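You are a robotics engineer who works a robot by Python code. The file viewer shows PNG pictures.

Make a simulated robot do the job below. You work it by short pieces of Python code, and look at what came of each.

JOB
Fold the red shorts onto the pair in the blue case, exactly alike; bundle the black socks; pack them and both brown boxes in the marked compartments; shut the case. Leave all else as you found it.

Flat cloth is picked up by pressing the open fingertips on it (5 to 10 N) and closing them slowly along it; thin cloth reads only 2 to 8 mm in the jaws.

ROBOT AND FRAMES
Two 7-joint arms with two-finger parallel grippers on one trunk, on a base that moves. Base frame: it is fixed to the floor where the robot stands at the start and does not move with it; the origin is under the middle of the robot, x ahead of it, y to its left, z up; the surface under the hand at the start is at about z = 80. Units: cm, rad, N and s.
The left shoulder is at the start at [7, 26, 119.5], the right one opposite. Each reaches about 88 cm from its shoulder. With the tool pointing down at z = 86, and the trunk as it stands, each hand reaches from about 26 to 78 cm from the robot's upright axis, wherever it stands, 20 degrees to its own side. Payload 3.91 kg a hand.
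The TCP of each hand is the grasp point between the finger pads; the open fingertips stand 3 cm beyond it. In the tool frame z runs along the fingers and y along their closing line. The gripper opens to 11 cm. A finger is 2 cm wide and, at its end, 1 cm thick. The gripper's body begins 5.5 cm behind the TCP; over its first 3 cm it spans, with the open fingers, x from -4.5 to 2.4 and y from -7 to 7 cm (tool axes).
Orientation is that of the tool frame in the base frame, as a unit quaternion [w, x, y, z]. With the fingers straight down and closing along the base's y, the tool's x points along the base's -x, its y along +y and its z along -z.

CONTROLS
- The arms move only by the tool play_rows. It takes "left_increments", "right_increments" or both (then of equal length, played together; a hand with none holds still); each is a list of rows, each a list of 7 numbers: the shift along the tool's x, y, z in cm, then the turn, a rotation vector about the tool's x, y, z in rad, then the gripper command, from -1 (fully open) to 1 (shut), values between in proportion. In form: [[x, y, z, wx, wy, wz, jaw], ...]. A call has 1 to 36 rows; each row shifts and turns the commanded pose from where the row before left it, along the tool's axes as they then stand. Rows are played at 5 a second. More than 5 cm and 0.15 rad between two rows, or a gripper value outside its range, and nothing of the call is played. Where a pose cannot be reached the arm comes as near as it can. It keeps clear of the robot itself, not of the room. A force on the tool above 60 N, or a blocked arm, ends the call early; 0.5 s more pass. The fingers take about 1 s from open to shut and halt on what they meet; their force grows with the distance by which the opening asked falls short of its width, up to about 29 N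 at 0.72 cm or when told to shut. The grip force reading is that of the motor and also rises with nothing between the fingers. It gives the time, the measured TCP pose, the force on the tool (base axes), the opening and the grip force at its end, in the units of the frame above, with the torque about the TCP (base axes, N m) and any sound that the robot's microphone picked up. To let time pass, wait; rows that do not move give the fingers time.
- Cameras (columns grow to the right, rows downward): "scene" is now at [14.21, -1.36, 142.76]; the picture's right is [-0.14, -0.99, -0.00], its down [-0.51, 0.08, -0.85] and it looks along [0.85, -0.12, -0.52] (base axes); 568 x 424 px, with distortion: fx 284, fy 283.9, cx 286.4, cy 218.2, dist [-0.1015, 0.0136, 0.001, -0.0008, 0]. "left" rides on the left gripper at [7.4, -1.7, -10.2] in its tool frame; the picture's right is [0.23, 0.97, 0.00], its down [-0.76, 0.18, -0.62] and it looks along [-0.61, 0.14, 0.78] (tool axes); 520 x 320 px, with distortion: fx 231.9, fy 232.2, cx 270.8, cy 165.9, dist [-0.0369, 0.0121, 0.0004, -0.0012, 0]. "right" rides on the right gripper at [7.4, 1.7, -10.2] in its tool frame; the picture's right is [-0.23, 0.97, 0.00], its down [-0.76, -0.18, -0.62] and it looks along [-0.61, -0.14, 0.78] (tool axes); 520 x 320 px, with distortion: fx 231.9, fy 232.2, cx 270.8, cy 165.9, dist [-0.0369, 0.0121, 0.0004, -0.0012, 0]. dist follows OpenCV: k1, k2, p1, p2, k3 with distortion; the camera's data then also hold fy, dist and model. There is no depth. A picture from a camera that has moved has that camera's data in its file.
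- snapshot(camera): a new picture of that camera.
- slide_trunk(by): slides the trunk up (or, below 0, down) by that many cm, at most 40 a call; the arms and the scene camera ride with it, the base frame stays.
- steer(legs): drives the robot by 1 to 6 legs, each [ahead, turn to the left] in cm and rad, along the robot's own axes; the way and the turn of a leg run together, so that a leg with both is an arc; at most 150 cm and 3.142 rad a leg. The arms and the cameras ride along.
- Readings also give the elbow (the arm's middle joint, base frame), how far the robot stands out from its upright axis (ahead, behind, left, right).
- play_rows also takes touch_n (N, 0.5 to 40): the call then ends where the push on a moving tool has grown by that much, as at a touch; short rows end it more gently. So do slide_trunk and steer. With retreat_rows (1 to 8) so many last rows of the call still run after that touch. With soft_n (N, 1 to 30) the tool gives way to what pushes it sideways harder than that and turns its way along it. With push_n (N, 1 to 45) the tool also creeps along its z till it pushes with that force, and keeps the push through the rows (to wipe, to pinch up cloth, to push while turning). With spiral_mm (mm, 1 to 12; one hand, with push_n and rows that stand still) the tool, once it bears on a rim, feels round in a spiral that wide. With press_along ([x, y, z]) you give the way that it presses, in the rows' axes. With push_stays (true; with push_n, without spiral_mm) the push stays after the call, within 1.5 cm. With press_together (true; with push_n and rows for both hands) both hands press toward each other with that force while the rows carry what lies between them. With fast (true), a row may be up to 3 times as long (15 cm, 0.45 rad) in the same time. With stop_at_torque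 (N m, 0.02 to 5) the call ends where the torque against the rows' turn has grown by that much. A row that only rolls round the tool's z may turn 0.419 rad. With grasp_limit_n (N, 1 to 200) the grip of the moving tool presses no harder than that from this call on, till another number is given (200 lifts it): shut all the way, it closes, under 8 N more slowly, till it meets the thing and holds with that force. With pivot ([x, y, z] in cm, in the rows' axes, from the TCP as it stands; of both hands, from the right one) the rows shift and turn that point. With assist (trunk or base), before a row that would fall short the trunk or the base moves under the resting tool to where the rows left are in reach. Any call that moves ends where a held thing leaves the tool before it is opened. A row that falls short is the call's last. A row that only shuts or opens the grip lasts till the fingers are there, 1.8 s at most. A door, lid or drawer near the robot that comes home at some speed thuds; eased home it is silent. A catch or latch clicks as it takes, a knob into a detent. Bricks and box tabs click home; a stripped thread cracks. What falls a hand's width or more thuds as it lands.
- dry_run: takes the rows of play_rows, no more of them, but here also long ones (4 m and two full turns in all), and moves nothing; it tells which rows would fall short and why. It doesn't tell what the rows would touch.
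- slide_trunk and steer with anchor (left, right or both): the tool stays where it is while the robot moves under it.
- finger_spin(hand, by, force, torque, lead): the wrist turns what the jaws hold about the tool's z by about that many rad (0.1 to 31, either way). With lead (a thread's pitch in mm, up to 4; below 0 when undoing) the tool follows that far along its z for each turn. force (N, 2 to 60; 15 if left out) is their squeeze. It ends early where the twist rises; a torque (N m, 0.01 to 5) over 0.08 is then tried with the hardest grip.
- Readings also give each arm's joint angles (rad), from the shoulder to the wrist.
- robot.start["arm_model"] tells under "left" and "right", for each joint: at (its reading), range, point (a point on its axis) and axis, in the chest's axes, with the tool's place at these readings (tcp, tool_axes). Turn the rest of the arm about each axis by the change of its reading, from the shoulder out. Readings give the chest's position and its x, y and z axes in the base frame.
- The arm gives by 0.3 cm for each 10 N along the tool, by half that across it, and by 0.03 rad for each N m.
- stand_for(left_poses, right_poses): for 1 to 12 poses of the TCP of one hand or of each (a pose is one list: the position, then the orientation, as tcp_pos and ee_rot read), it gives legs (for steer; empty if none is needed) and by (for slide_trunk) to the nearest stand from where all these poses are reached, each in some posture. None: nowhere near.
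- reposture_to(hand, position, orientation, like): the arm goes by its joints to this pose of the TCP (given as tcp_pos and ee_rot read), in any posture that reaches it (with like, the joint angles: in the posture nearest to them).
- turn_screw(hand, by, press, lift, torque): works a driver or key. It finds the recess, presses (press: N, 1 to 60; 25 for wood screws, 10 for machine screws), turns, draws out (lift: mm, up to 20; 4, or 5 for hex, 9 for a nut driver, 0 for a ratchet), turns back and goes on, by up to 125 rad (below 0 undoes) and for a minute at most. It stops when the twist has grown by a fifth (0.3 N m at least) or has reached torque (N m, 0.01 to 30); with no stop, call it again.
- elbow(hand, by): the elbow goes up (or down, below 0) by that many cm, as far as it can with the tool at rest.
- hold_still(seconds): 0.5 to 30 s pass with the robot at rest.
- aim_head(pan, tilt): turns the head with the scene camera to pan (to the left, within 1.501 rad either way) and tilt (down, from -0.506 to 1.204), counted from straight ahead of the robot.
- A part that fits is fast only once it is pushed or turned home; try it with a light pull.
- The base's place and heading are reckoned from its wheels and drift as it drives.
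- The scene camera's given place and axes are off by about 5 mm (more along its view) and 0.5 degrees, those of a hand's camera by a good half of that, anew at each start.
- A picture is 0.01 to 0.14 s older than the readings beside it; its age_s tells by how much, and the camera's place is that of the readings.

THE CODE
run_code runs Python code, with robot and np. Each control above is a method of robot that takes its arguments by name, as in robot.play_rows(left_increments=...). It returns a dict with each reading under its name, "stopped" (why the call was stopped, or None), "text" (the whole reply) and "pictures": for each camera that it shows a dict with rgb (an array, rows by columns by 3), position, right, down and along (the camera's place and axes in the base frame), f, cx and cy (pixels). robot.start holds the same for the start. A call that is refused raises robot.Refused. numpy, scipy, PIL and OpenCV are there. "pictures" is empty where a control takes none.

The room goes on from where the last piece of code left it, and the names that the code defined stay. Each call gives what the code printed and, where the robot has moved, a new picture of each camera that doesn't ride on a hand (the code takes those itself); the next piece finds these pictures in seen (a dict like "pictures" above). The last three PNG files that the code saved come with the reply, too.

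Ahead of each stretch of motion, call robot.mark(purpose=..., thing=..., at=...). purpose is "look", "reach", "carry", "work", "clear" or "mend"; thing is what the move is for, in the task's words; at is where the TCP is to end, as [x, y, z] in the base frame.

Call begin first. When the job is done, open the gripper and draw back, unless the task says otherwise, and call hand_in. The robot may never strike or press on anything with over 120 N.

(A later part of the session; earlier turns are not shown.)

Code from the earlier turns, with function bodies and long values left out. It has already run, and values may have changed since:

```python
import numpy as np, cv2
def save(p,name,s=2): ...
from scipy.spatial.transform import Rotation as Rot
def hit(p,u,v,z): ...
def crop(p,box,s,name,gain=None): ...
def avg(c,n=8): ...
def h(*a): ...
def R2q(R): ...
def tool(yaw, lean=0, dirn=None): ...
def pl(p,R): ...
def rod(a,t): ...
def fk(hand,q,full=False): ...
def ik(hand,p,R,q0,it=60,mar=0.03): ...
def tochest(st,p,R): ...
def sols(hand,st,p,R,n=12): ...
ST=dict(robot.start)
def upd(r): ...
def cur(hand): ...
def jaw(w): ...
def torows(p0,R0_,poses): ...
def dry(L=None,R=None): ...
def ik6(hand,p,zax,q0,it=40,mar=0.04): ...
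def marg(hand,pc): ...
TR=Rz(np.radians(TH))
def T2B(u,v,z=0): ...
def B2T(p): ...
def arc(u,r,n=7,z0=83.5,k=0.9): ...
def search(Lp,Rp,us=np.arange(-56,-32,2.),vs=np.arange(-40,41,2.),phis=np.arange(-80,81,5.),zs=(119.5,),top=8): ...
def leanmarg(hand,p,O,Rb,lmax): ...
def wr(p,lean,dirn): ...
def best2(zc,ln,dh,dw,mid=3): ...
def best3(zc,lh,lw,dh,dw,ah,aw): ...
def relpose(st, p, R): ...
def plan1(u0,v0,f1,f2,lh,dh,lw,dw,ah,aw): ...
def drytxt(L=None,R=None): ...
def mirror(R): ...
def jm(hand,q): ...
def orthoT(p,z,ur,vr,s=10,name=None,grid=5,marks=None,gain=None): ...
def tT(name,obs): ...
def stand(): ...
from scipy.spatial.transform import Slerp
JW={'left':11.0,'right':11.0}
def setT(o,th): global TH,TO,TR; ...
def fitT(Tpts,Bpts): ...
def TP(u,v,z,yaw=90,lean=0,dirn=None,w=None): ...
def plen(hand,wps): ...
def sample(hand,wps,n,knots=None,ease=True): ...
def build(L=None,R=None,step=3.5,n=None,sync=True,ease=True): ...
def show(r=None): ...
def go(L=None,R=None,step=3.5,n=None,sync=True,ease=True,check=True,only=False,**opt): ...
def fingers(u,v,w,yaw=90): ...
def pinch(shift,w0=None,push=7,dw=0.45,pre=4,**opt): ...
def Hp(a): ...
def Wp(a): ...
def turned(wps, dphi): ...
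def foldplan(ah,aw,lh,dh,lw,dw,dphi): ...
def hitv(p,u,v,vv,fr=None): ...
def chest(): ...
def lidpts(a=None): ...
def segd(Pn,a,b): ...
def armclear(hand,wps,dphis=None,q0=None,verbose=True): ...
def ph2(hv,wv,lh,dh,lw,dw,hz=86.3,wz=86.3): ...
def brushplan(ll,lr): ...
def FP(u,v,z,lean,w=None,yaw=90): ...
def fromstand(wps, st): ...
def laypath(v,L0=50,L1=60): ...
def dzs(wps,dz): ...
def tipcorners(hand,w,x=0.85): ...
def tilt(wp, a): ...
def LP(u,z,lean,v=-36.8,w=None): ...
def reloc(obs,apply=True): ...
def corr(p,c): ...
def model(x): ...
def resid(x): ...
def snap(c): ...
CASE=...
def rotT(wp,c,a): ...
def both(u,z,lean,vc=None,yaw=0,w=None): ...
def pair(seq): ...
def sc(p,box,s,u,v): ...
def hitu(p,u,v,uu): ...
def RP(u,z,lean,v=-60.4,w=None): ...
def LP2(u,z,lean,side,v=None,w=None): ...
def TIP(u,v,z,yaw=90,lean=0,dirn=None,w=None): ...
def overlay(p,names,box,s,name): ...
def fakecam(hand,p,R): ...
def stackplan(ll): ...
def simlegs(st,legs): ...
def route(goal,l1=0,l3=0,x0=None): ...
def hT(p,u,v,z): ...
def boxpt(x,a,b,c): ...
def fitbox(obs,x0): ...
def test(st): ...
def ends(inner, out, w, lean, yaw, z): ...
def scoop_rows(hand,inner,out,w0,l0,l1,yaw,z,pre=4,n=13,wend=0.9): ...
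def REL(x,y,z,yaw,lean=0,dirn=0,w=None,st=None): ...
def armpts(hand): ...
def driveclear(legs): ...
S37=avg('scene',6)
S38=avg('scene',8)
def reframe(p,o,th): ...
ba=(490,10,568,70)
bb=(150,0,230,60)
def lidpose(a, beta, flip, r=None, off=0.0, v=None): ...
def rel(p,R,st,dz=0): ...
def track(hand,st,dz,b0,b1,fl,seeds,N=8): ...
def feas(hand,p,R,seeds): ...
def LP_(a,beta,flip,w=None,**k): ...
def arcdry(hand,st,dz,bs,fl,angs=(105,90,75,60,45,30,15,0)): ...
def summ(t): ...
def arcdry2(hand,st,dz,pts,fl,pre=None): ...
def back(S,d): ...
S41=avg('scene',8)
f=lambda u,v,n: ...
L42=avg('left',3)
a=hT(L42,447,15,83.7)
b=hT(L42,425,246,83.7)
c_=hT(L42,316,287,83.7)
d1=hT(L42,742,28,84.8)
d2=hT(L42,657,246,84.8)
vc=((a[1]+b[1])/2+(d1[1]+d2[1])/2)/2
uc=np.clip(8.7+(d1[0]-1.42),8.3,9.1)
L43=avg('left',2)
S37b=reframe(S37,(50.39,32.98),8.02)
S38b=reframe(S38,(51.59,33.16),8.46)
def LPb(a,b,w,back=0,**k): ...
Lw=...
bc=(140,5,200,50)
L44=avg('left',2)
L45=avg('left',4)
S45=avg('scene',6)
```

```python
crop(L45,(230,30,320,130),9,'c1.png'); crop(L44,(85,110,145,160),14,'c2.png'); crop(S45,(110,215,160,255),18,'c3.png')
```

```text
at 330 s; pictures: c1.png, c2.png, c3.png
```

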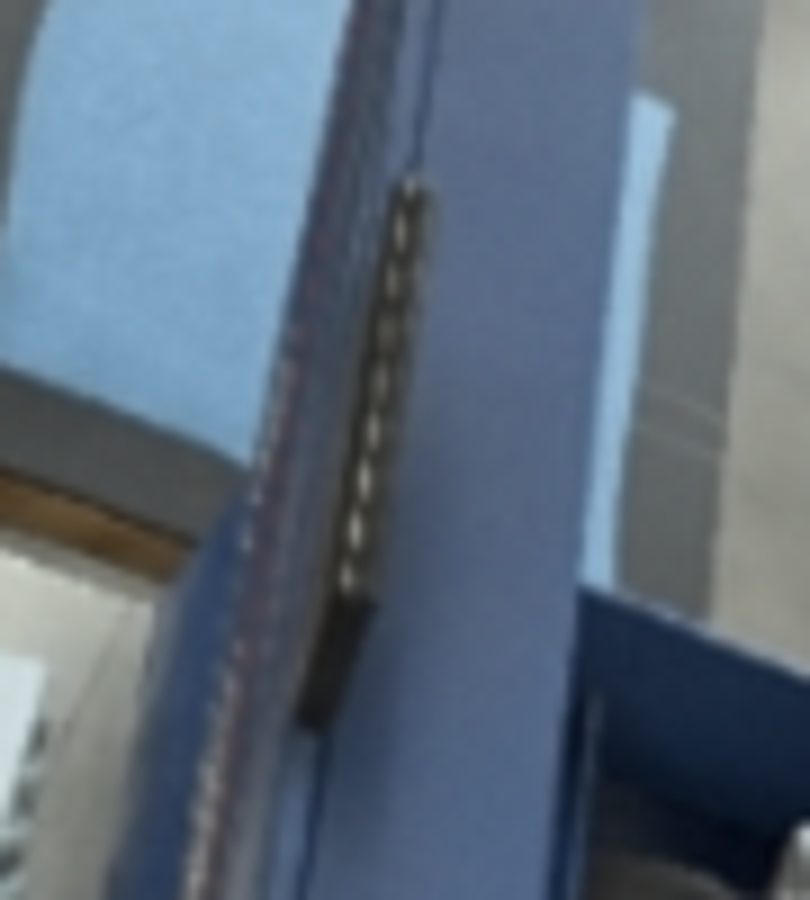

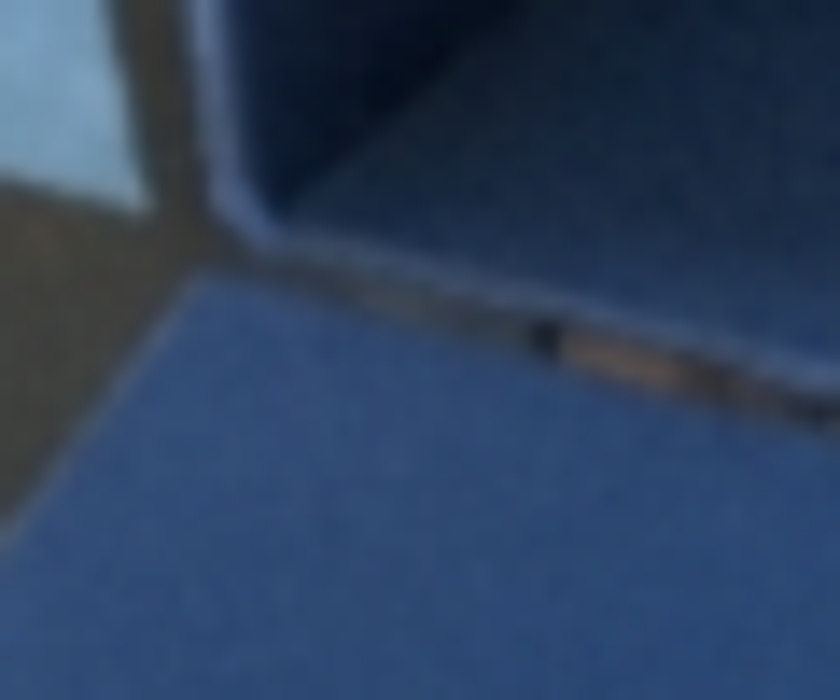

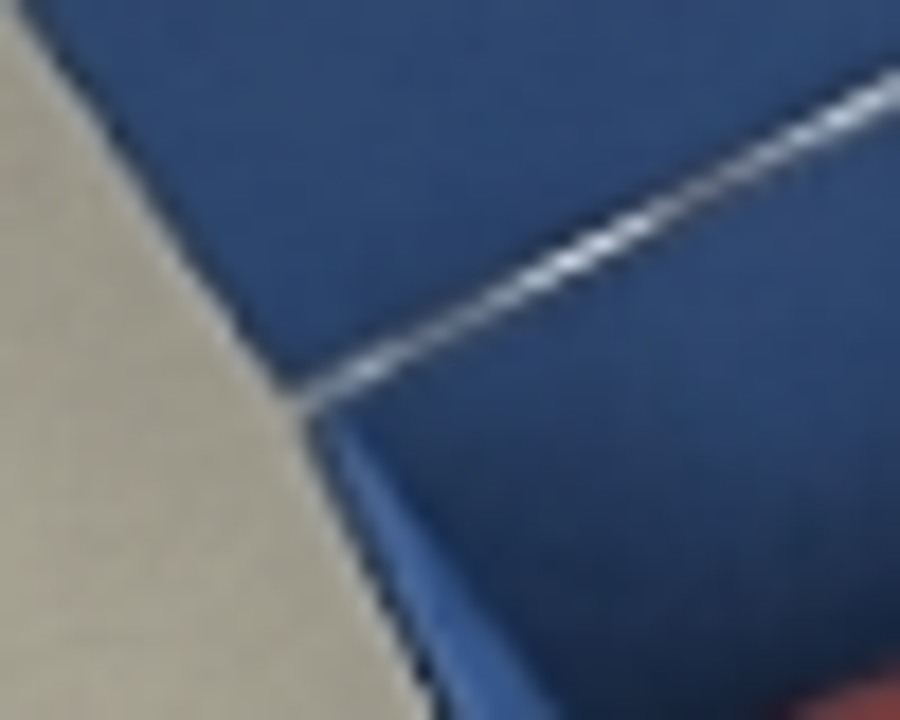

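```python
c1=(230,30,320,130)
t1=tT('tab top left',[sc(L45,c1,9,353,595),sc(S41,bc,16,310,328)])
t2=tT('tab top right',[sc(L45,c1,9,412,180),sc(S41,bc,16,700,238)])
t3=tT('tab base left',[sc(L45,c1,9,312,728),sc(S41,bc,16,378,552)])
h1=tT('hinge right',[sc(L44,(85,110,145,160),14,215,255),(S45,609/2-.25,295/2-.25),sc(R31_,(0,0,520,320),2,233,421)] if 'R31_' in globals() else [sc(L44,(85,110,145,160),14,215,255),(S45,609/2-.25,295/2-.25)])
h2=tT('hinge left',h((L44,1001,466))+[sc(S45,(110,215,160,255),18,298,408)])
print('lip front edge',[np.round(B2T(hit(*sc(L45,c1,9,u,v),122.9)),2) for u,v in((640,0),(582,585),(556,890))])
print('lip rear edge',[np.round(B2T(hit(*sc(L45,c1,9,u,v),122.25)),2) for u,v in((405,0),(270,890))])
for nm,t in(('top',(t1+t2)/2),('base',t3)):
    for H_ in((15.7,90.2),((h1[0]+h2[0])/2,(h1[2]+h2[2])/2)): print(nm,np.round(H_,2),np.hypot(t[0]-H_[0],t[2]-H_[1]),np.degrees(np.arctan2(t[2]-H_[1],-(t[0]-H_[0]))))
```

```text
tab top left [ 25.55 -56.67 124.95] [0.43, 0.22]
tab top right [ 25.58 -61.48 124.91] [0.96, 0.47]
tab base left [ 24.94 -56.57 122.67] [0.52, 0.28]
hinge right [ 18.19 -86.73  87.28] [0.46, 0.18]
hinge left [ 15.81 -32.91  90.14] [0.41, 0.28]
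lip front edge [array([ 22.2 , -67.86, 122.9 ]), array([ 22.12, -59.37, 122.9 ]), array([ 22.02, -55.63, 122.9 ])]
lip rear edge [array([ 25.01, -66.79, 122.25]), array([ 24.96, -54.92, 122.25])]
top [15.7 90.2] 36.103886149294745 105.85512158356985
top [17.   88.71] 37.21985928353777 103.30802334232698
base [15.7 90.2] 33.75449600441204 105.88296281856005
base [17.   88.71] 34.872168464609516 103.16339987814318
at 330 s; pictures: none, as the robot has not moved
```

```python
HG=np.array([15.8,90.15]); TABV=-59.8; TABR=35.1
r=go(L=[LPb(105.3,55,3.6)],n=6,touch_n=5)
L46=avg('left',2); save(L46,'l1.png')
if not r['stopped']:
    r=upd(robot.play_rows(left_increments=[[0,0,0,0,0,0,1.0]],grasp_limit_n=7)); JW['left']=0.; show(r)
L47=avg('left',2); save(L47,'l.png'); S47=avg('scene',3); crop(S47,(110,0,220,60),9,'s.png')
```

```text
>> ["left joints allow a turn about the tool's z of: [2.094, -4.712]"]
left T [ 25.5  -57.35 125.69] zax [-0.15 -0.82 -0.55] w 3.65 grip 0.2 F [0.0, 0.0, 0.1]
right T [-37.58 -78.77 104.04] zax [ 0. -0. -1.] w 4.95 grip 0.1 F [-0.2, -0.3, -0.2]
t 333.6 stopped None stand [-43.27 -31.88 -43.09] chest z 120.05 {}
left T [ 25.49 -57.37 125.63] zax [-0.15 -0.82 -0.55] w 0.5 grip 8.9 F [0.6, -0.6, 0.4]
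right T [-37.58 -78.76 104.04] zax [ 0. -0. -1.] w 4.95 grip 0.1 F [-0.2, -0.2, -0.3]
t 335.9 stopped None stand [-43.27 -31.88 -43.09] chest z 120.06 {}
at 336 s; pictures: scene, l1.png, l.png, s.png
```

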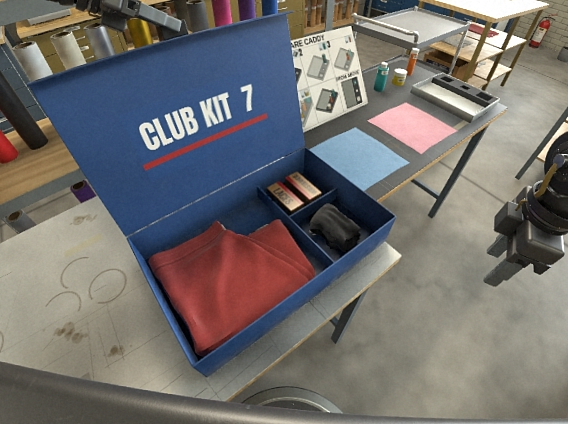

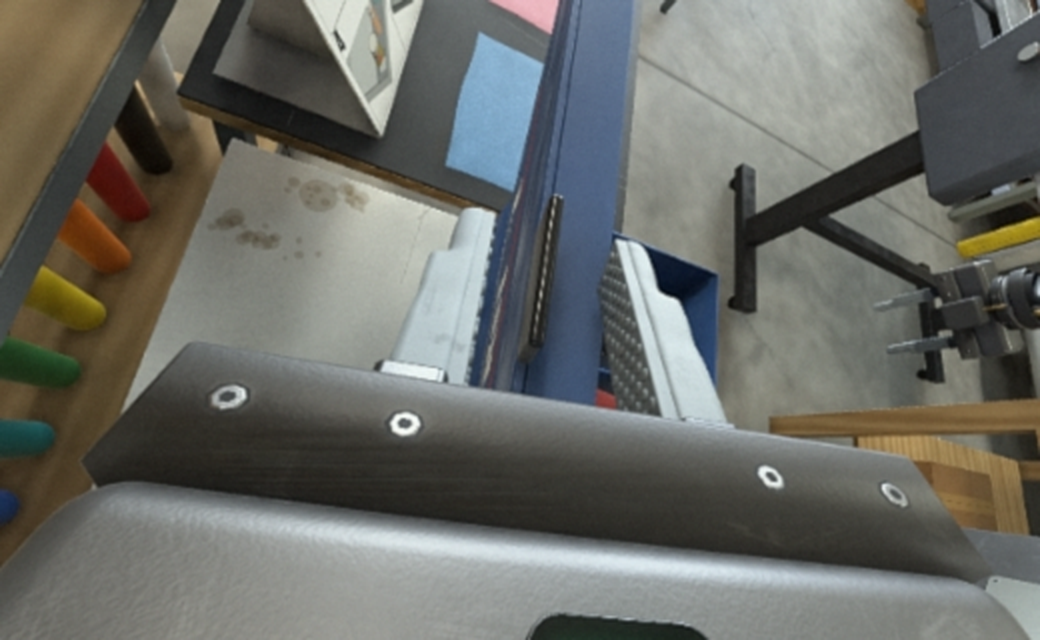

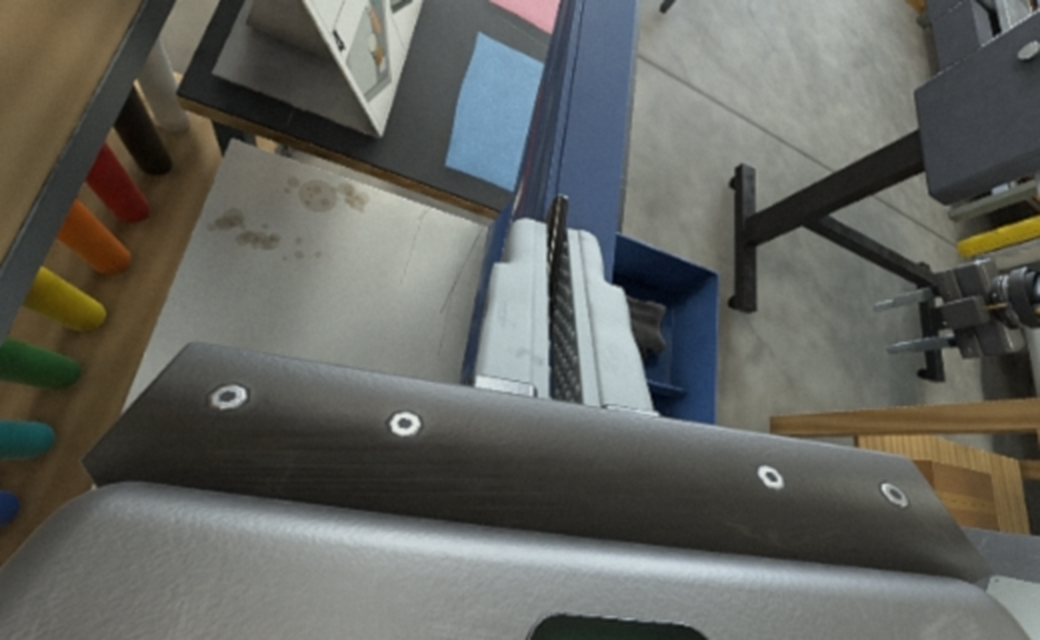

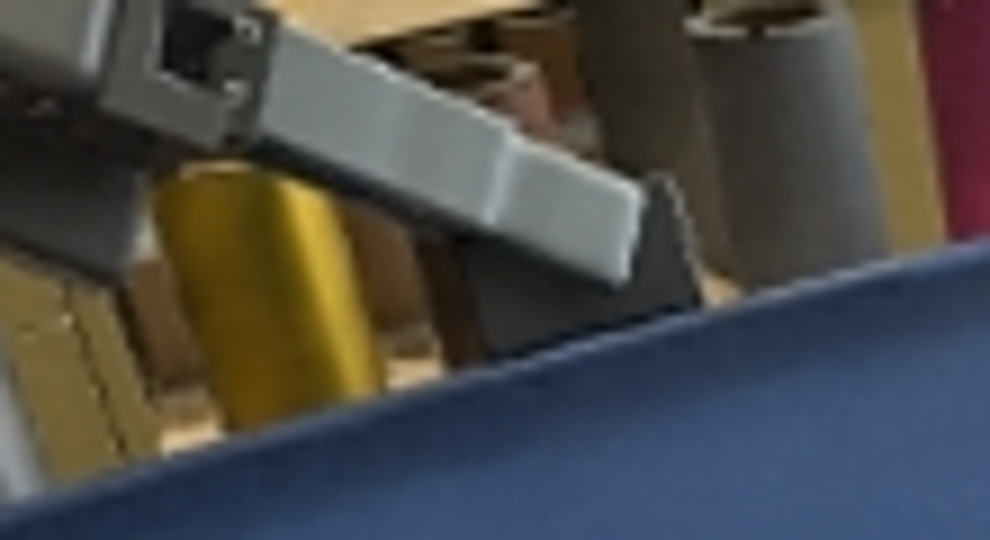

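```python
def arcW(a0,a1,b0=55,b1=55,step=3.0,**k):
    n=int(np.ceil(abs(a1-a0)/step)); return [LPb(a0+(a1-a0)*i/n,b0+(b1-b0)*i/n,0,**k) for i in range(1,n+1)]
S1_=tuple(stand())
for d in(23,25,27,29,31):
    st=back(S1_,d); W=fromstand([LPb(a,55,0) for a in(74,70,60,50,40,30,20,12,6,0,-1)],st)
    print(d,summ(drytxt([w[:2] for w in W],None)))
robot.mark(purpose='work',thing='lid of the blue case',at=[float(x) for x in LPb(0,55,0)[0]])
r=go(L=arcW(105.3,72),step=1.6)
L48=avg('left',2); save(L48,'l.png'); print(ST['left_joint angles'])
```

```text
23 8,9,10,11|joint 2, 5 at its end (1 i|5.1
25 OK
27 OK
29 OK
31 10,11|joint 3 at its end (1 is a|0.7
>> ["left joints allow a turn about the tool's z of: [1.92, -3.84]"]
left T [  4.48 -57.33 125.16] zax [ 0.18 -0.82 -0.55] w 0.5 grip 5.6 F [1.2, 2.0, -4.8]
right T [-37.57 -78.75 104.04] zax [ 0. -0. -1.] w 4.95 grip 0.0 F [-0.2, 0.0, -0.3]
t 339.1 stopped None stand [-43.28 -31.88 -43.09] chest z 120.1 {}
[2.169, 0.759, -1.517, 2.234, -1.086, -0.187, -0.955]
at 339 s; pictures: scene, l.png
```

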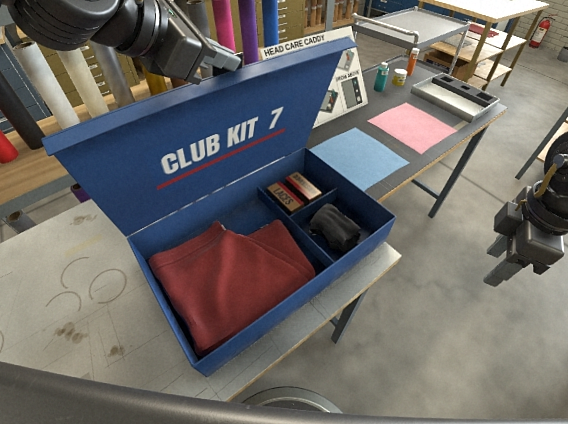

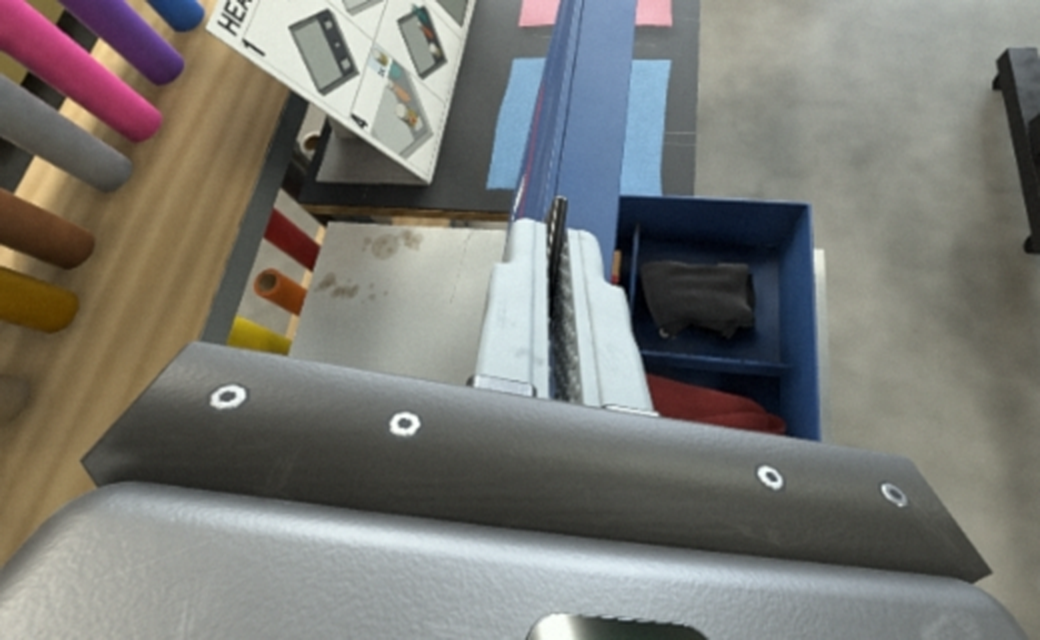

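```python
r=upd(robot.play_rows(left_increments=[[0,0,0,0,0,0,1.0]],grasp_limit_n=3.5)); show(r)
r=upd(robot.steer(legs=[[-27,0]],anchor='left')); print(r['text']); show(r)
L49=avg('left',3); save(L49,'l.png'); S49=avg('scene',8); overlay(S49,list(CASE),(0,0,568,424),2,'s.png')
```

```text
left T [  4.44 -57.35 125.21] zax [ 0.18 -0.82 -0.55] w 0.5 grip 2.6 F [0.5, 0.7, -2.8]
right T [-37.56 -78.75 104.04] zax [ 0. -0. -1.] w 4.95 grip 0.0 F [-0.1, -0.1, -0.3]
t 339.7 stopped None stand [-43.27 -31.88 -43.09] chest z 120.1 {}
time: 345.7
left_tcp_pos: [63.37, -23.41, 125.29]
left_ee_rot: [-0.194, -0.614, 0.63, -0.433]
left_force: [-0.5, 1.7, 0.2]
left_wrist_torque: [0.04, 0.06, -0.03]
left_width: 0.5
left_gripper_force: 3.1
left_joint angles: [1.951, 0.382, -1.648, 1.018, -0.812, 0.152, -1.735]
left_elbow: [45.1, 17.7, 133.4]
right_tcp_pos: [2.68, -34.86, 104.06]
right_ee_rot: [0.0, -0.266, 0.964, -0.001]
right_force: [-0.3, -0.1, -0.3]
right_wrist_torque: [0.02, -0.03, 0.01]
right_width: 4.95
right_gripper_force: 0.1
right_joint angles: [2.278, 0.829, -2.086, 2.473, -1.23, 0.309, 1.991]
right_elbow: [-16.2, -48.3, 136.9]
trunk travel left (down, up): [-71.2, 22.8]
robot x, y, heading: [-10.0, 11.42, -0.614]
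stands out: [82.0, 28.0, 44.0, 60.0]
chest position: [-9.67, 10.91, 120.15]
chest axes: [[0.8158, -0.5784, 0.0002], [0.5784, 0.8158, -0.0001], [-0.0001, 0.0002, 1.0]]
head pan, tilt: [0.101, 0.901]
left T [  4.66 -57.17 125.29] zax [ 0.18 -0.82 -0.55] w 0.5 grip 3.1 F [-0.5, 1.7, 0.2]
right T [-57.02 -60.28 104.06] zax [ 0. -0. -1.] w 4.95 grip 0.1 F [-0.3, -0.1, -0.3]
t 345.7 stopped None stand [-63.3  -12.71 -42.98] chest z 120.15 {}
at 346 s; pictures: scene, l.png, s.png
```

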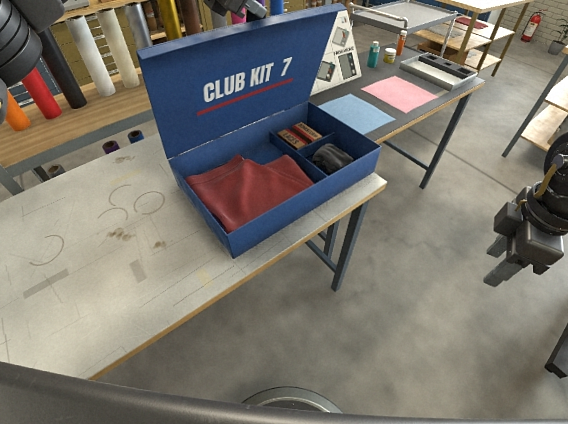

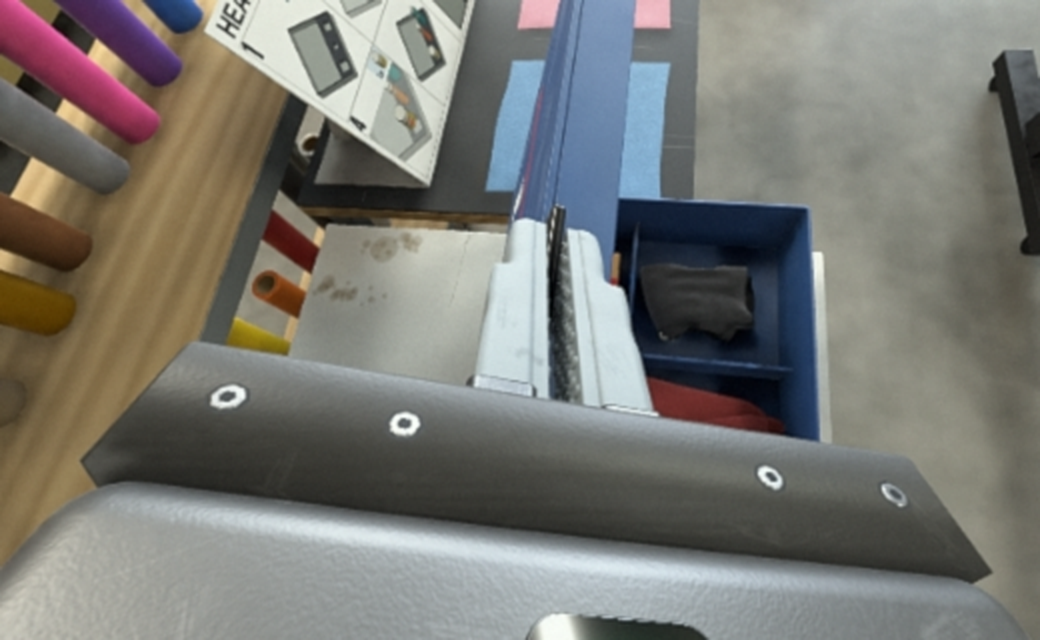

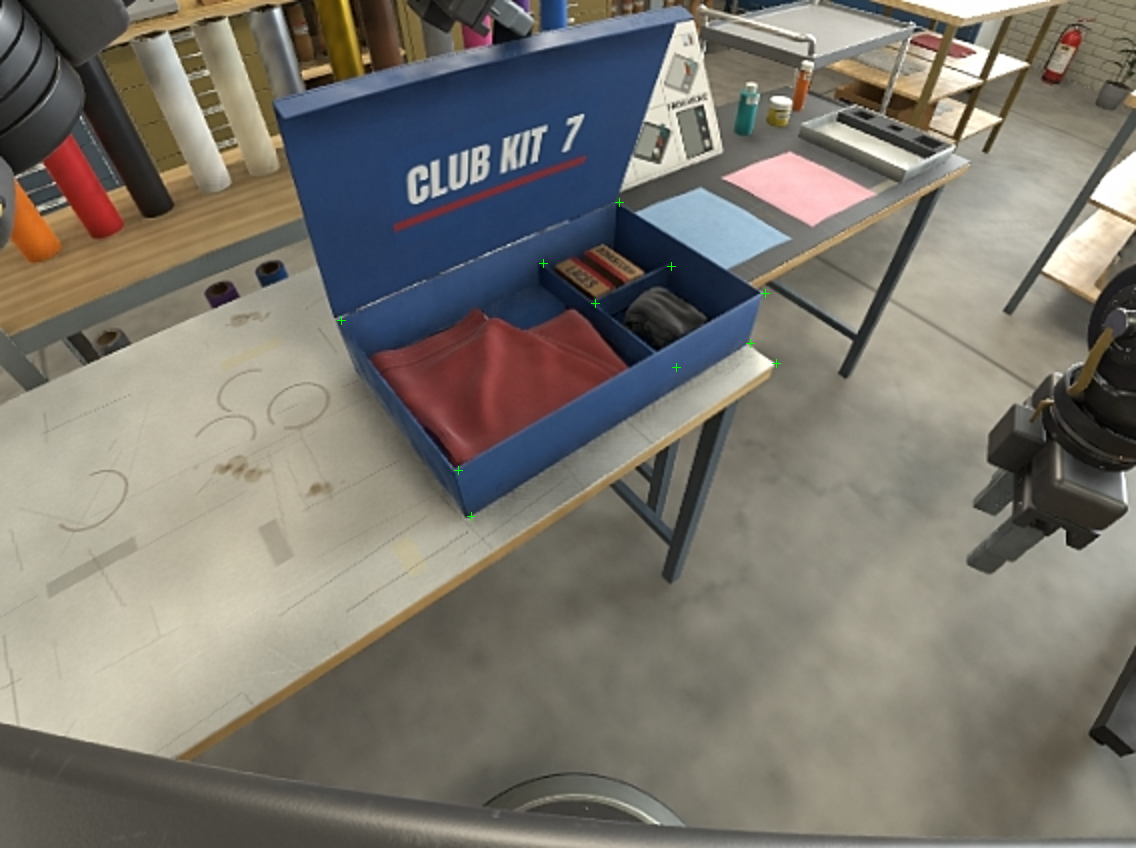

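```python
def match(pa,pb,u,v,hw=9):
    A=cv2.resize(cv2.cvtColor(pa['rgb'],cv2.COLOR_RGB2GRAY),None,fx=4,fy=4,interpolation=cv2.INTER_CUBIC); B=cv2.resize(cv2.cvtColor(pb['rgb'],cv2.COLOR_RGB2GRAY),None,fx=4,fy=4,interpolation=cv2.INTER_CUBIC)
    x,y=int(u*4),int(v*4); k=hw*4; m=24
    res=cv2.matchTemplate(B[y-k-m:y+k+m,x-k-m:x+k+m],A[y-k:y+k,x-k:x+k],cv2.TM_CCOEFF_NORMED); _,sc_,_,loc=cv2.minMaxLoc(res)
    return u+(loc[0]-m)/4,v+(loc[1]-m)/4,sc_
obs=[]
for u,v,z in((405,103,90.1),(320,132,84.5),(376,132,84.5),(197,121,80.05),(163,112,80.05),(168,145,80.05),(411,126,80.05),(392,184,84.7)):
    X=B2T(hit(L48,u,v,z)); u2,v2,s_=match(L48,L49,u,v); print(np.round(X,1),round(u2-u,2),round(v2-v,2),round(s_,2)); obs.append((L49,u2,v2,tuple(X)))
x=reloc(obs,True); print(stand())
p,R_=cur('left'); tip=B2T(p+3*R_[:,2]); print('tip',tip,'r',np.hypot(tip[0]-HG[0],tip[2]-HG[1]),'a',np.degrees(np.arctan2(tip[2]-HG[1],HG[0]-tip[0])))
overlay(S49,list(CASE),(150,80,410,280),4,'s.png')
go(L=arcW(72,-1),step=2.5,only=True)
```

```text
[-17.  -84.4  90.1] -0.5 2.0 1.0
[  0.7 -78.8  84.5] -0.25 0.75 0.96
[-12.5 -79.8  84.5] 0.0 1.5 0.97
[ 36.  -82.1  80. ] -0.5 1.25 0.99
[ 47.8 -84.5  80. ] -0.5 1.0 0.99
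[ 43.  -73.9  80. ] -0.5 1.25 0.99
[-22.4 -84.4  80. ] -0.5 1.5 0.99
[-15.8 -67.3  84.7] -0.25 1.75 0.96
reloc [50.85 33.06  7.92] was [50.99 32.6 ] 7.8 res [ 0.13 -0.27  0.05  0.71 -0.32  0.03  0.15 -0.11  0.04  0.05  0.09 -0.08
  0.   -0.03 -0.08 -0.19]
[-63.25 -13.05 -43.1 ]
tip [  5.15 -60.1  123.64] r 35.143084036190885 a 72.36775218853025
19 rows: every row is in reach
at 346 s; pictures: scene, s.png
```

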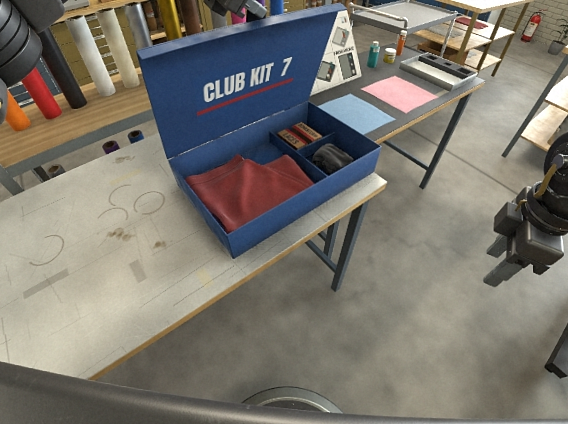

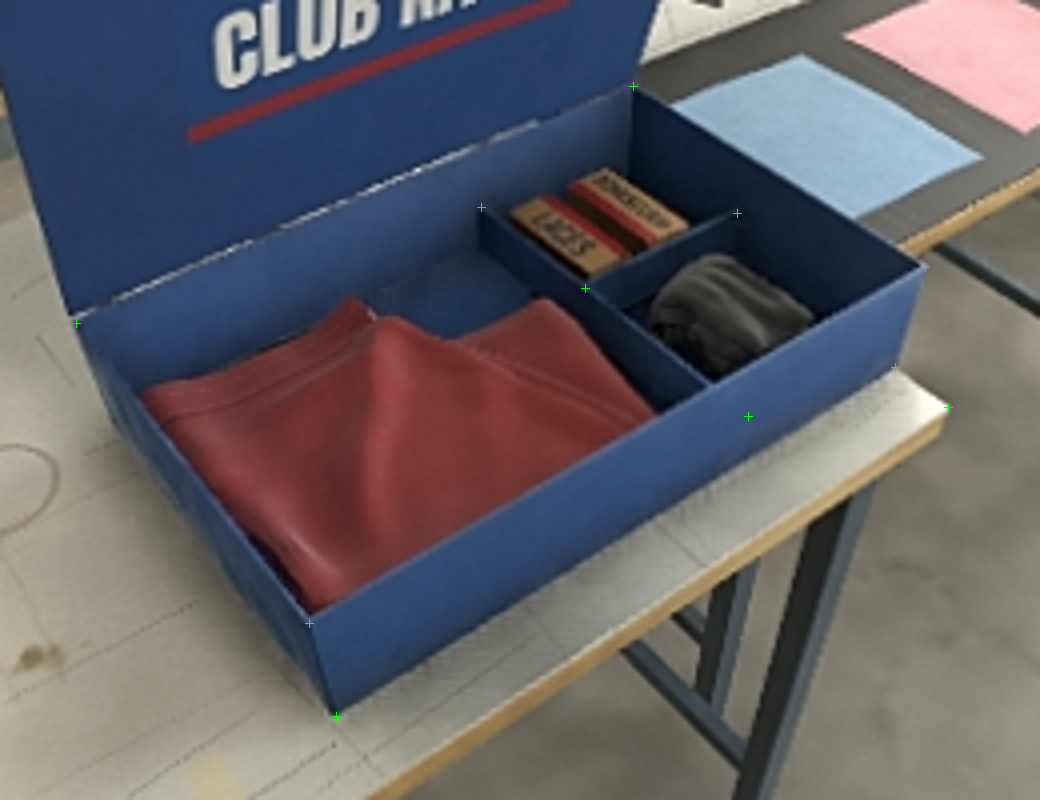

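```python
TABV=-60.1
r=go(L=arcW(72.4,9),step=1.8,grasp_limit_n=5)
print(ST['left_joint angles'],B2T(ST['left_elbow']))
L50=avg('left',2); save(L50,'l.png'); S50=avg('scene',3); crop(S50,(130,80,410,300),4,'s.png')
```

```text
>> ["left joints allow a turn about the tool's z of: [2.094, -5.934]"]
left T [-20.58 -57.7   95.94] zax [ 0.57 -0.82 -0.09] w 0.5 grip 3.1 F [-0.5, -1.4, -1.0]
right T [-57.06 -60.68 104.04] zax [ 0. -0. -1.] w 4.95 grip 0.1 F [-0.2, 0.0, -0.5]
t 350.8 stopped None stand [-63.24 -13.06 -43.1 ] chest z 119.59 {}
[1.609, -0.091, -2.201, 1.717, -0.881, -1.531, -1.497] [-16.78 -29.53 119.2 ]
at 351 s; pictures: scene, l.png, s.png
```

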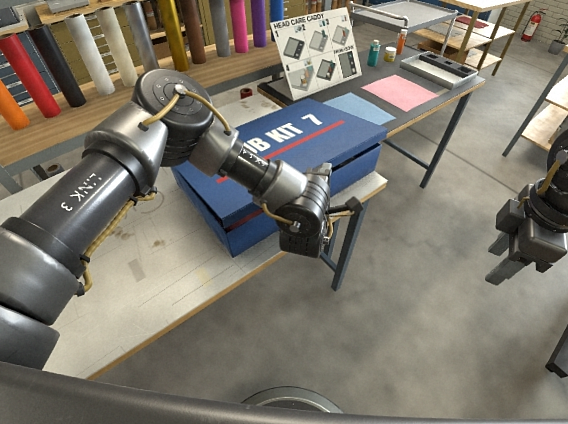

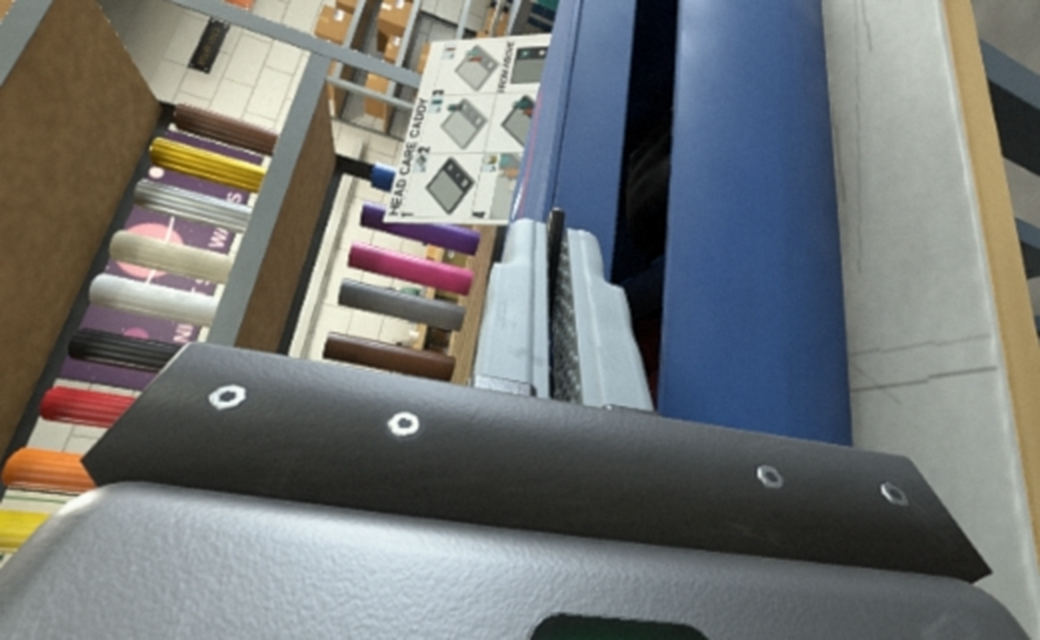

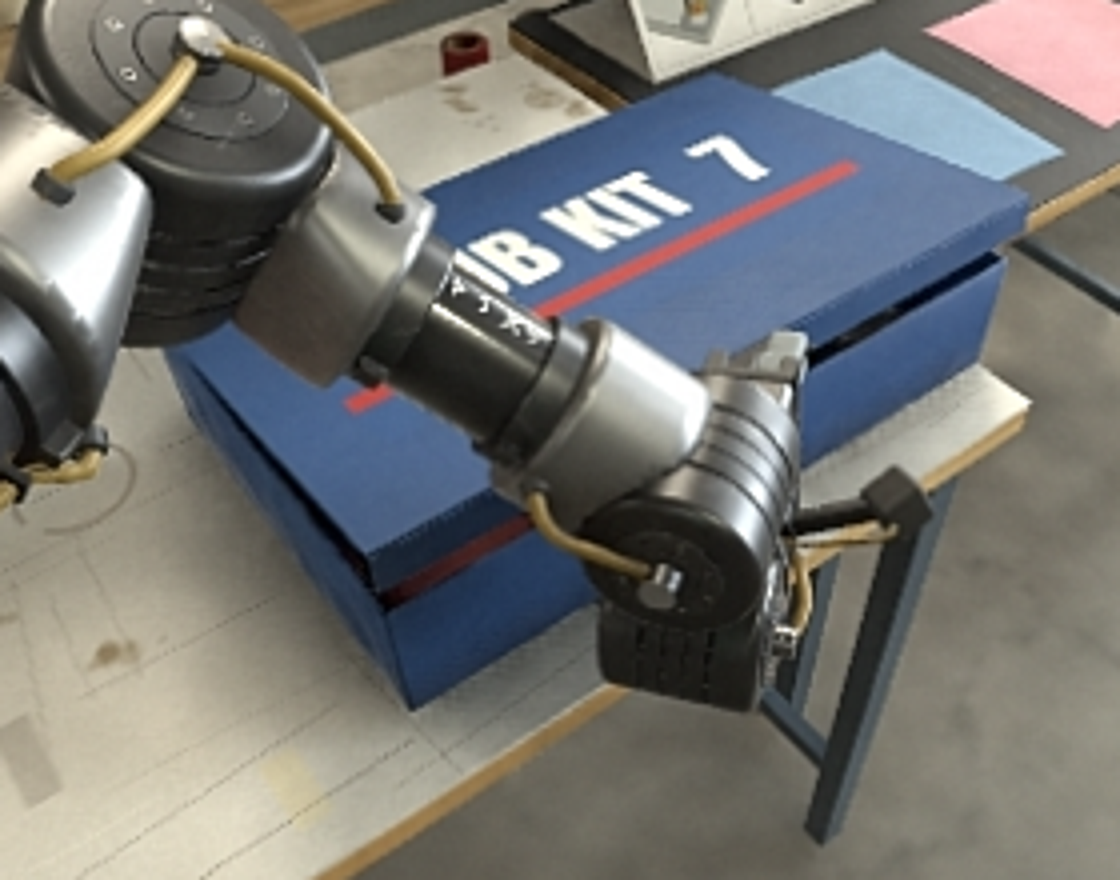

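```python
r=go(L=arcW(9,-1.2,step=1.5),n=16,ease=False,touch_n=4)
p,R_=cur('left'); tip=B2T(p+3*R_[:,2]); print('tip',tip,'a',np.degrees(np.arctan2(tip[2]-HG[1],HG[0]-tip[0])))
L51=avg('left',3); save(L51,'l.png'); S51=avg('scene',4); crop(S51,(130,80,410,300),4,'s.png')
```

```text
>> ["left joints allow a turn about the tool's z of: [2.094, -5.061]", "stopped in row 16 (left hand): the force on the tool changed by as much as was asked; the commanded pose now lies on the row's line, as far along as the tool got"]
left T [-21.02 -57.69  90.28] zax [ 0.57 -0.82  0.  ] w 0.5 grip 2.7 F [0.0, -1.1, -1.3]
right T [-57.06 -60.68 104.03] zax [ 0.  0. -1.] w 4.95 grip 0.0 F [-0.2, -0.3, -0.4]
t 354.4 stopped stopped in row 16 (left hand): the force on the tool changed by as much as was asked; the commanded pose now lies on the row's line, as far along as the tool got stand [-63.24 -13.06 -43.1 ] chest z 119.57 {}
tip [-19.3  -60.15  90.29] a 0.22120060745158895
at 354 s; pictures: scene, l.png, s.png
```

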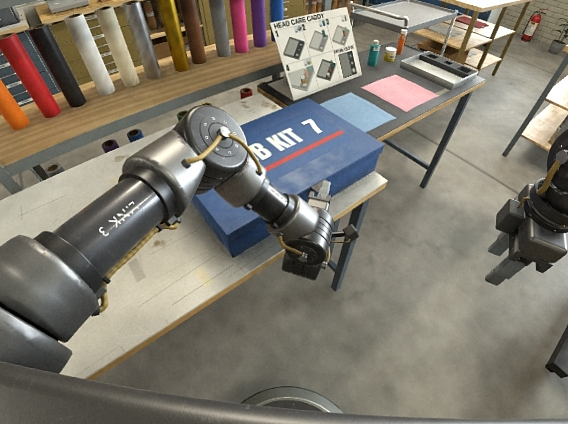

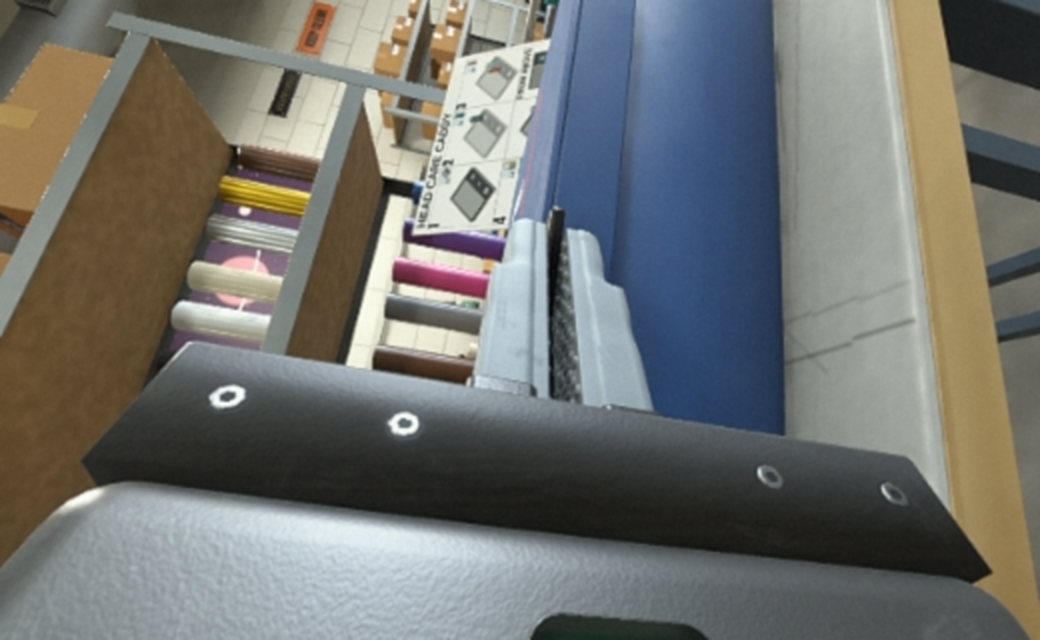

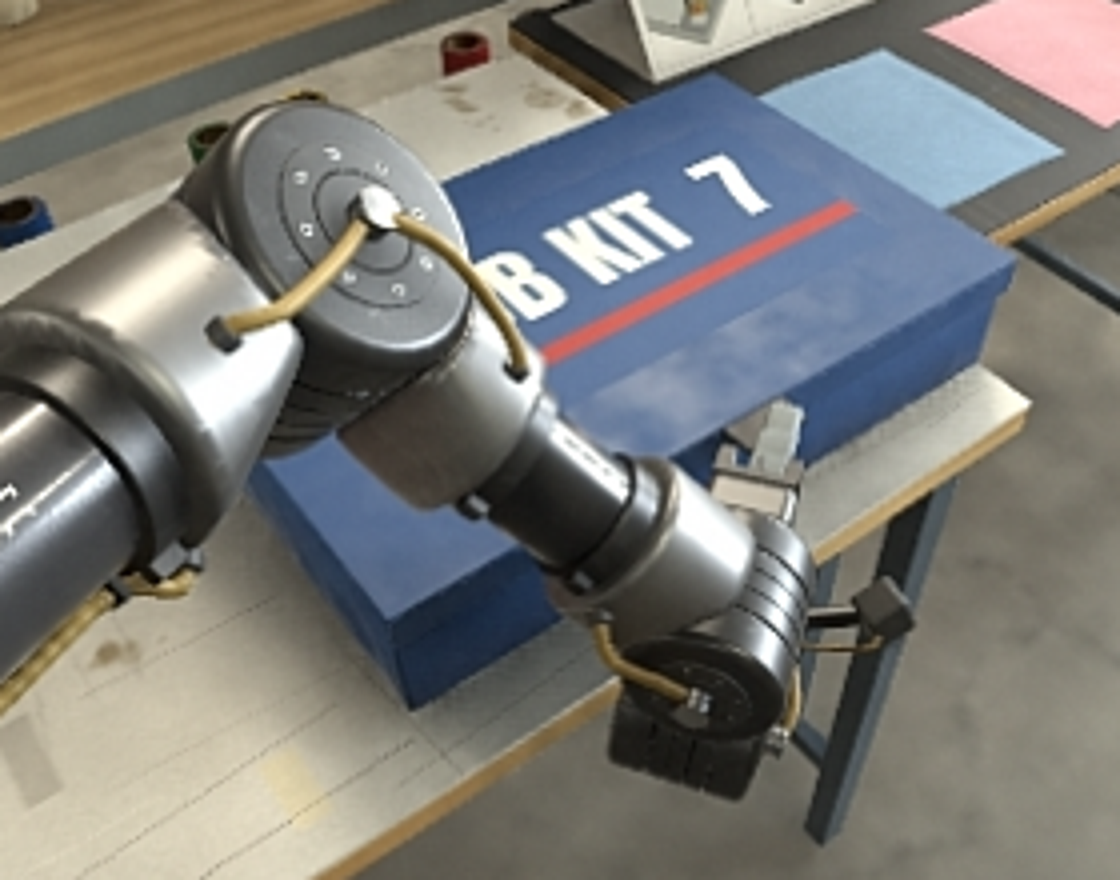

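```python
Rr0=lidpose(0,55,-1)[1]
def PT(tip,R,w): return (T2B(*(np.array(tip,float)-3*R[:,2])),TR@R,w)
Rend=tool(47,0,0); sl=Slerp([0,1],Rot.from_matrix([Rr0,Rend]))
Lw=[PT((-23,-59,90.8),Rr0,5),PT((-27,-54,95),sl(0.2).as_matrix(),7),PT((-27,-40,104),sl(0.6).as_matrix(),9)]
print(np.round(Lw[-1][1][:,2],2)); go(L=Lw,step=3,only=True)
robot.mark(purpose='clear',thing='lid of the blue case',at=[float(x) for x in Lw[-1][0]])
r=upd(robot.play_rows(left_increments=[[0,0,0,0,0,0,float(jaw(4.0))]])); JW['left']=4.0; show(r)
L52=avg('left',3); save(L52,'l1.png')
r=go(L=Lw,step=3)
L53=avg('left',3); save(L53,'l.png'); S53=avg('scene',8); crop(S53,(130,80,410,300),4,'s.png')
```

```text
[ 0.43 -0.4  -0.81]
11 rows: left hand would fall short: row 7, 8, 9, 10, 11 (row 7: joint 7 at its end (1 is at the shoulder); short by 2.8 cm and 0.105 rad; another posture of the arm reaches the last pose; with assist the robot looks for a place from which the rows are in reach)
left T [-21.06 -57.64  90.24] zax [ 0.57 -0.82  0.01] w 4.0 grip 0.1 F [0.0, -0.3, 0.0]
right T [-57.06 -60.69 104.03] zax [ 0.  0. -1.] w 4.95 grip 0.0 F [-0.1, -0.1, -0.3]
t 355.3 stopped None stand [-63.24 -13.06 -43.1 ] chest z 119.58 {}
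Traceback (most recent call last):
  File "code145", line 9, in <module>
    r=go(L=Lw,step=3)
  File "code23", line 62, in go
    if 'short' in t: raise RuntimeError(t)
                     ^^^^^^^^^^^^^^^^^^^^^
RuntimeError: left hand would fall short: row 7, 8, 9, 10, 11 (row 7: joint 7 at its end (1 is at the shoulder); short by 2.8 cm and 0.105 rad; another posture of the arm reaches the last pose; with assist the robot looks for a place from which the rows are in reach)
at 355 s; pictures: scene, l1.png
```

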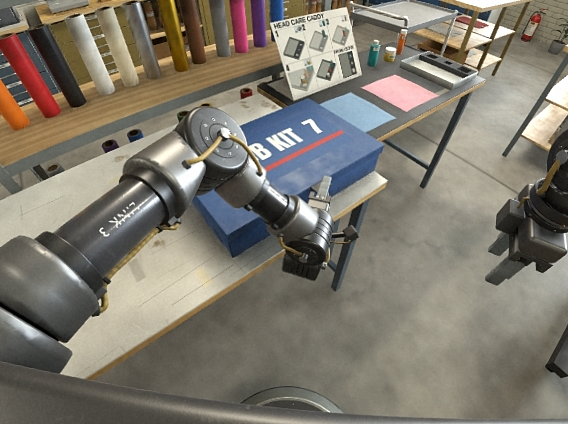

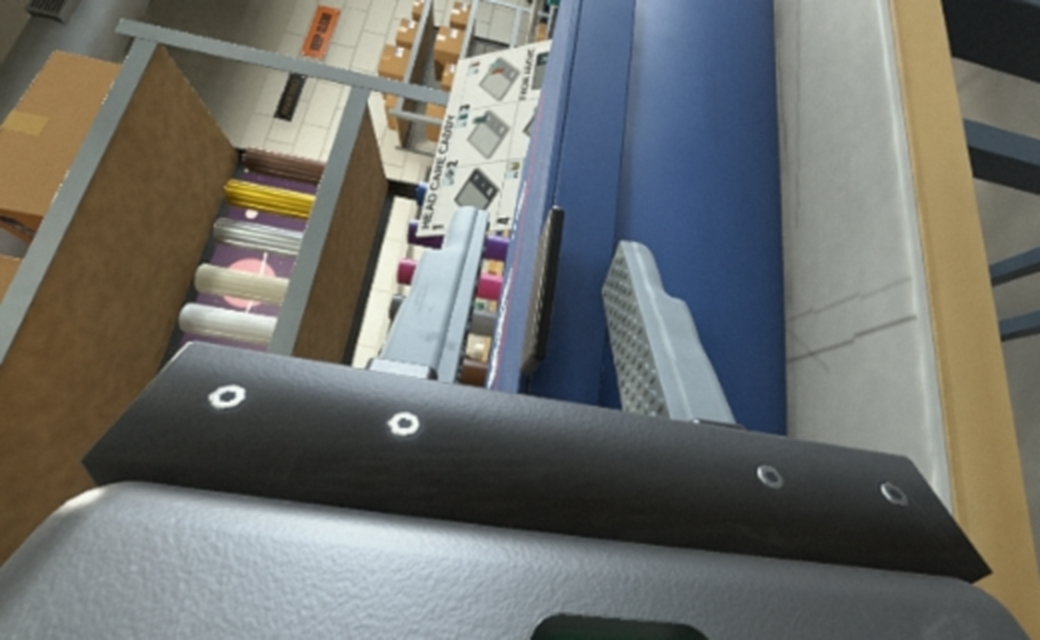

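```python
ok=None
for yaw in(90,105,120,75):
    sl=Slerp([0,1],Rot.from_matrix([Rr0,tool(yaw,0,0)]))
    Lw=[PT((-23.2,-59,90.6),Rr0,5),PT((-26.5,-54,95),sl(0.2).as_matrix(),7.5),PT((-26,-40,105),sl(0.65).as_matrix(),11)]
    kw,_=build(Lw,None,3); t=robot.dry_run(**kw)['text']; print(yaw,t[:120])
    if 'short' not in t: ok=Lw; break
if ok:
    robot.mark(purpose='clear',thing='lid of the blue case',at=[float(x) for x in ok[-1][0]])
    r=go(L=ok,step=3)
    L53=avg('left',3); save(L53,'l.png'); S53=avg('scene',8); crop(S53,(130,80,410,300),4,'s.png')
```

```text
90 left hand would fall short: row 8, 9, 10, 11, 12, 13 (row 8: joint 6, 7 at its end (1 is at the shoulder); short by 1.9 
105 left hand would fall short: row 8, 9, 10, 11, 12, 13, 14 (row 8: joint 6 at its end (1 is at the shoulder); short by 1.9
120 left hand would fall short: row 8, 9, 10, 11, 12, 13, 14, 15 (row 8: joint 6 at its end (1 is at the shoulder); short by
75 left hand would fall short: row 8, 9, 10, 11, 12, 13 (row 8: joint 6, 7 at its end (1 is at the shoulder); short by 1.7
at 355 s; pictures: scene
```

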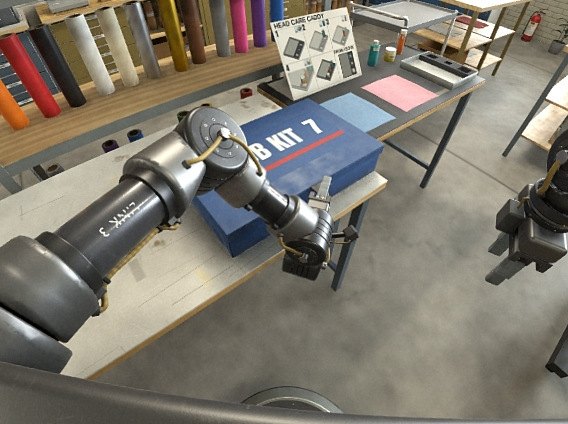

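```python
Lw=[LPb(0.5,55,5,r=39,v=-59.5),LPb(10,55,7.5,r=42,v=-58),LPb(36,53,11,r=45,v=-54)]
kw,_=build(Lw,None,3); t=robot.dry_run(**kw)['text']; print(t[:200])
if 'short' not in t:
    robot.mark(purpose='clear',thing='lid of the blue case',at=[float(x) for x in Lw[-1][0]])
    r=go(L=Lw,step=3)
    L53=avg('left',3); save(L53,'l.png'); S53=avg('scene',8); crop(S53,(130,80,410,300),4,'s.png')
```

```text
left hand would fall short: row 9, 10, 11 (row 9: the arm would meet the robot's body; short by 0.5 cm and 0.017 rad; another posture of the arm reaches the last pose; with assist the robot looks for
at 355 s; pictures: scene
```

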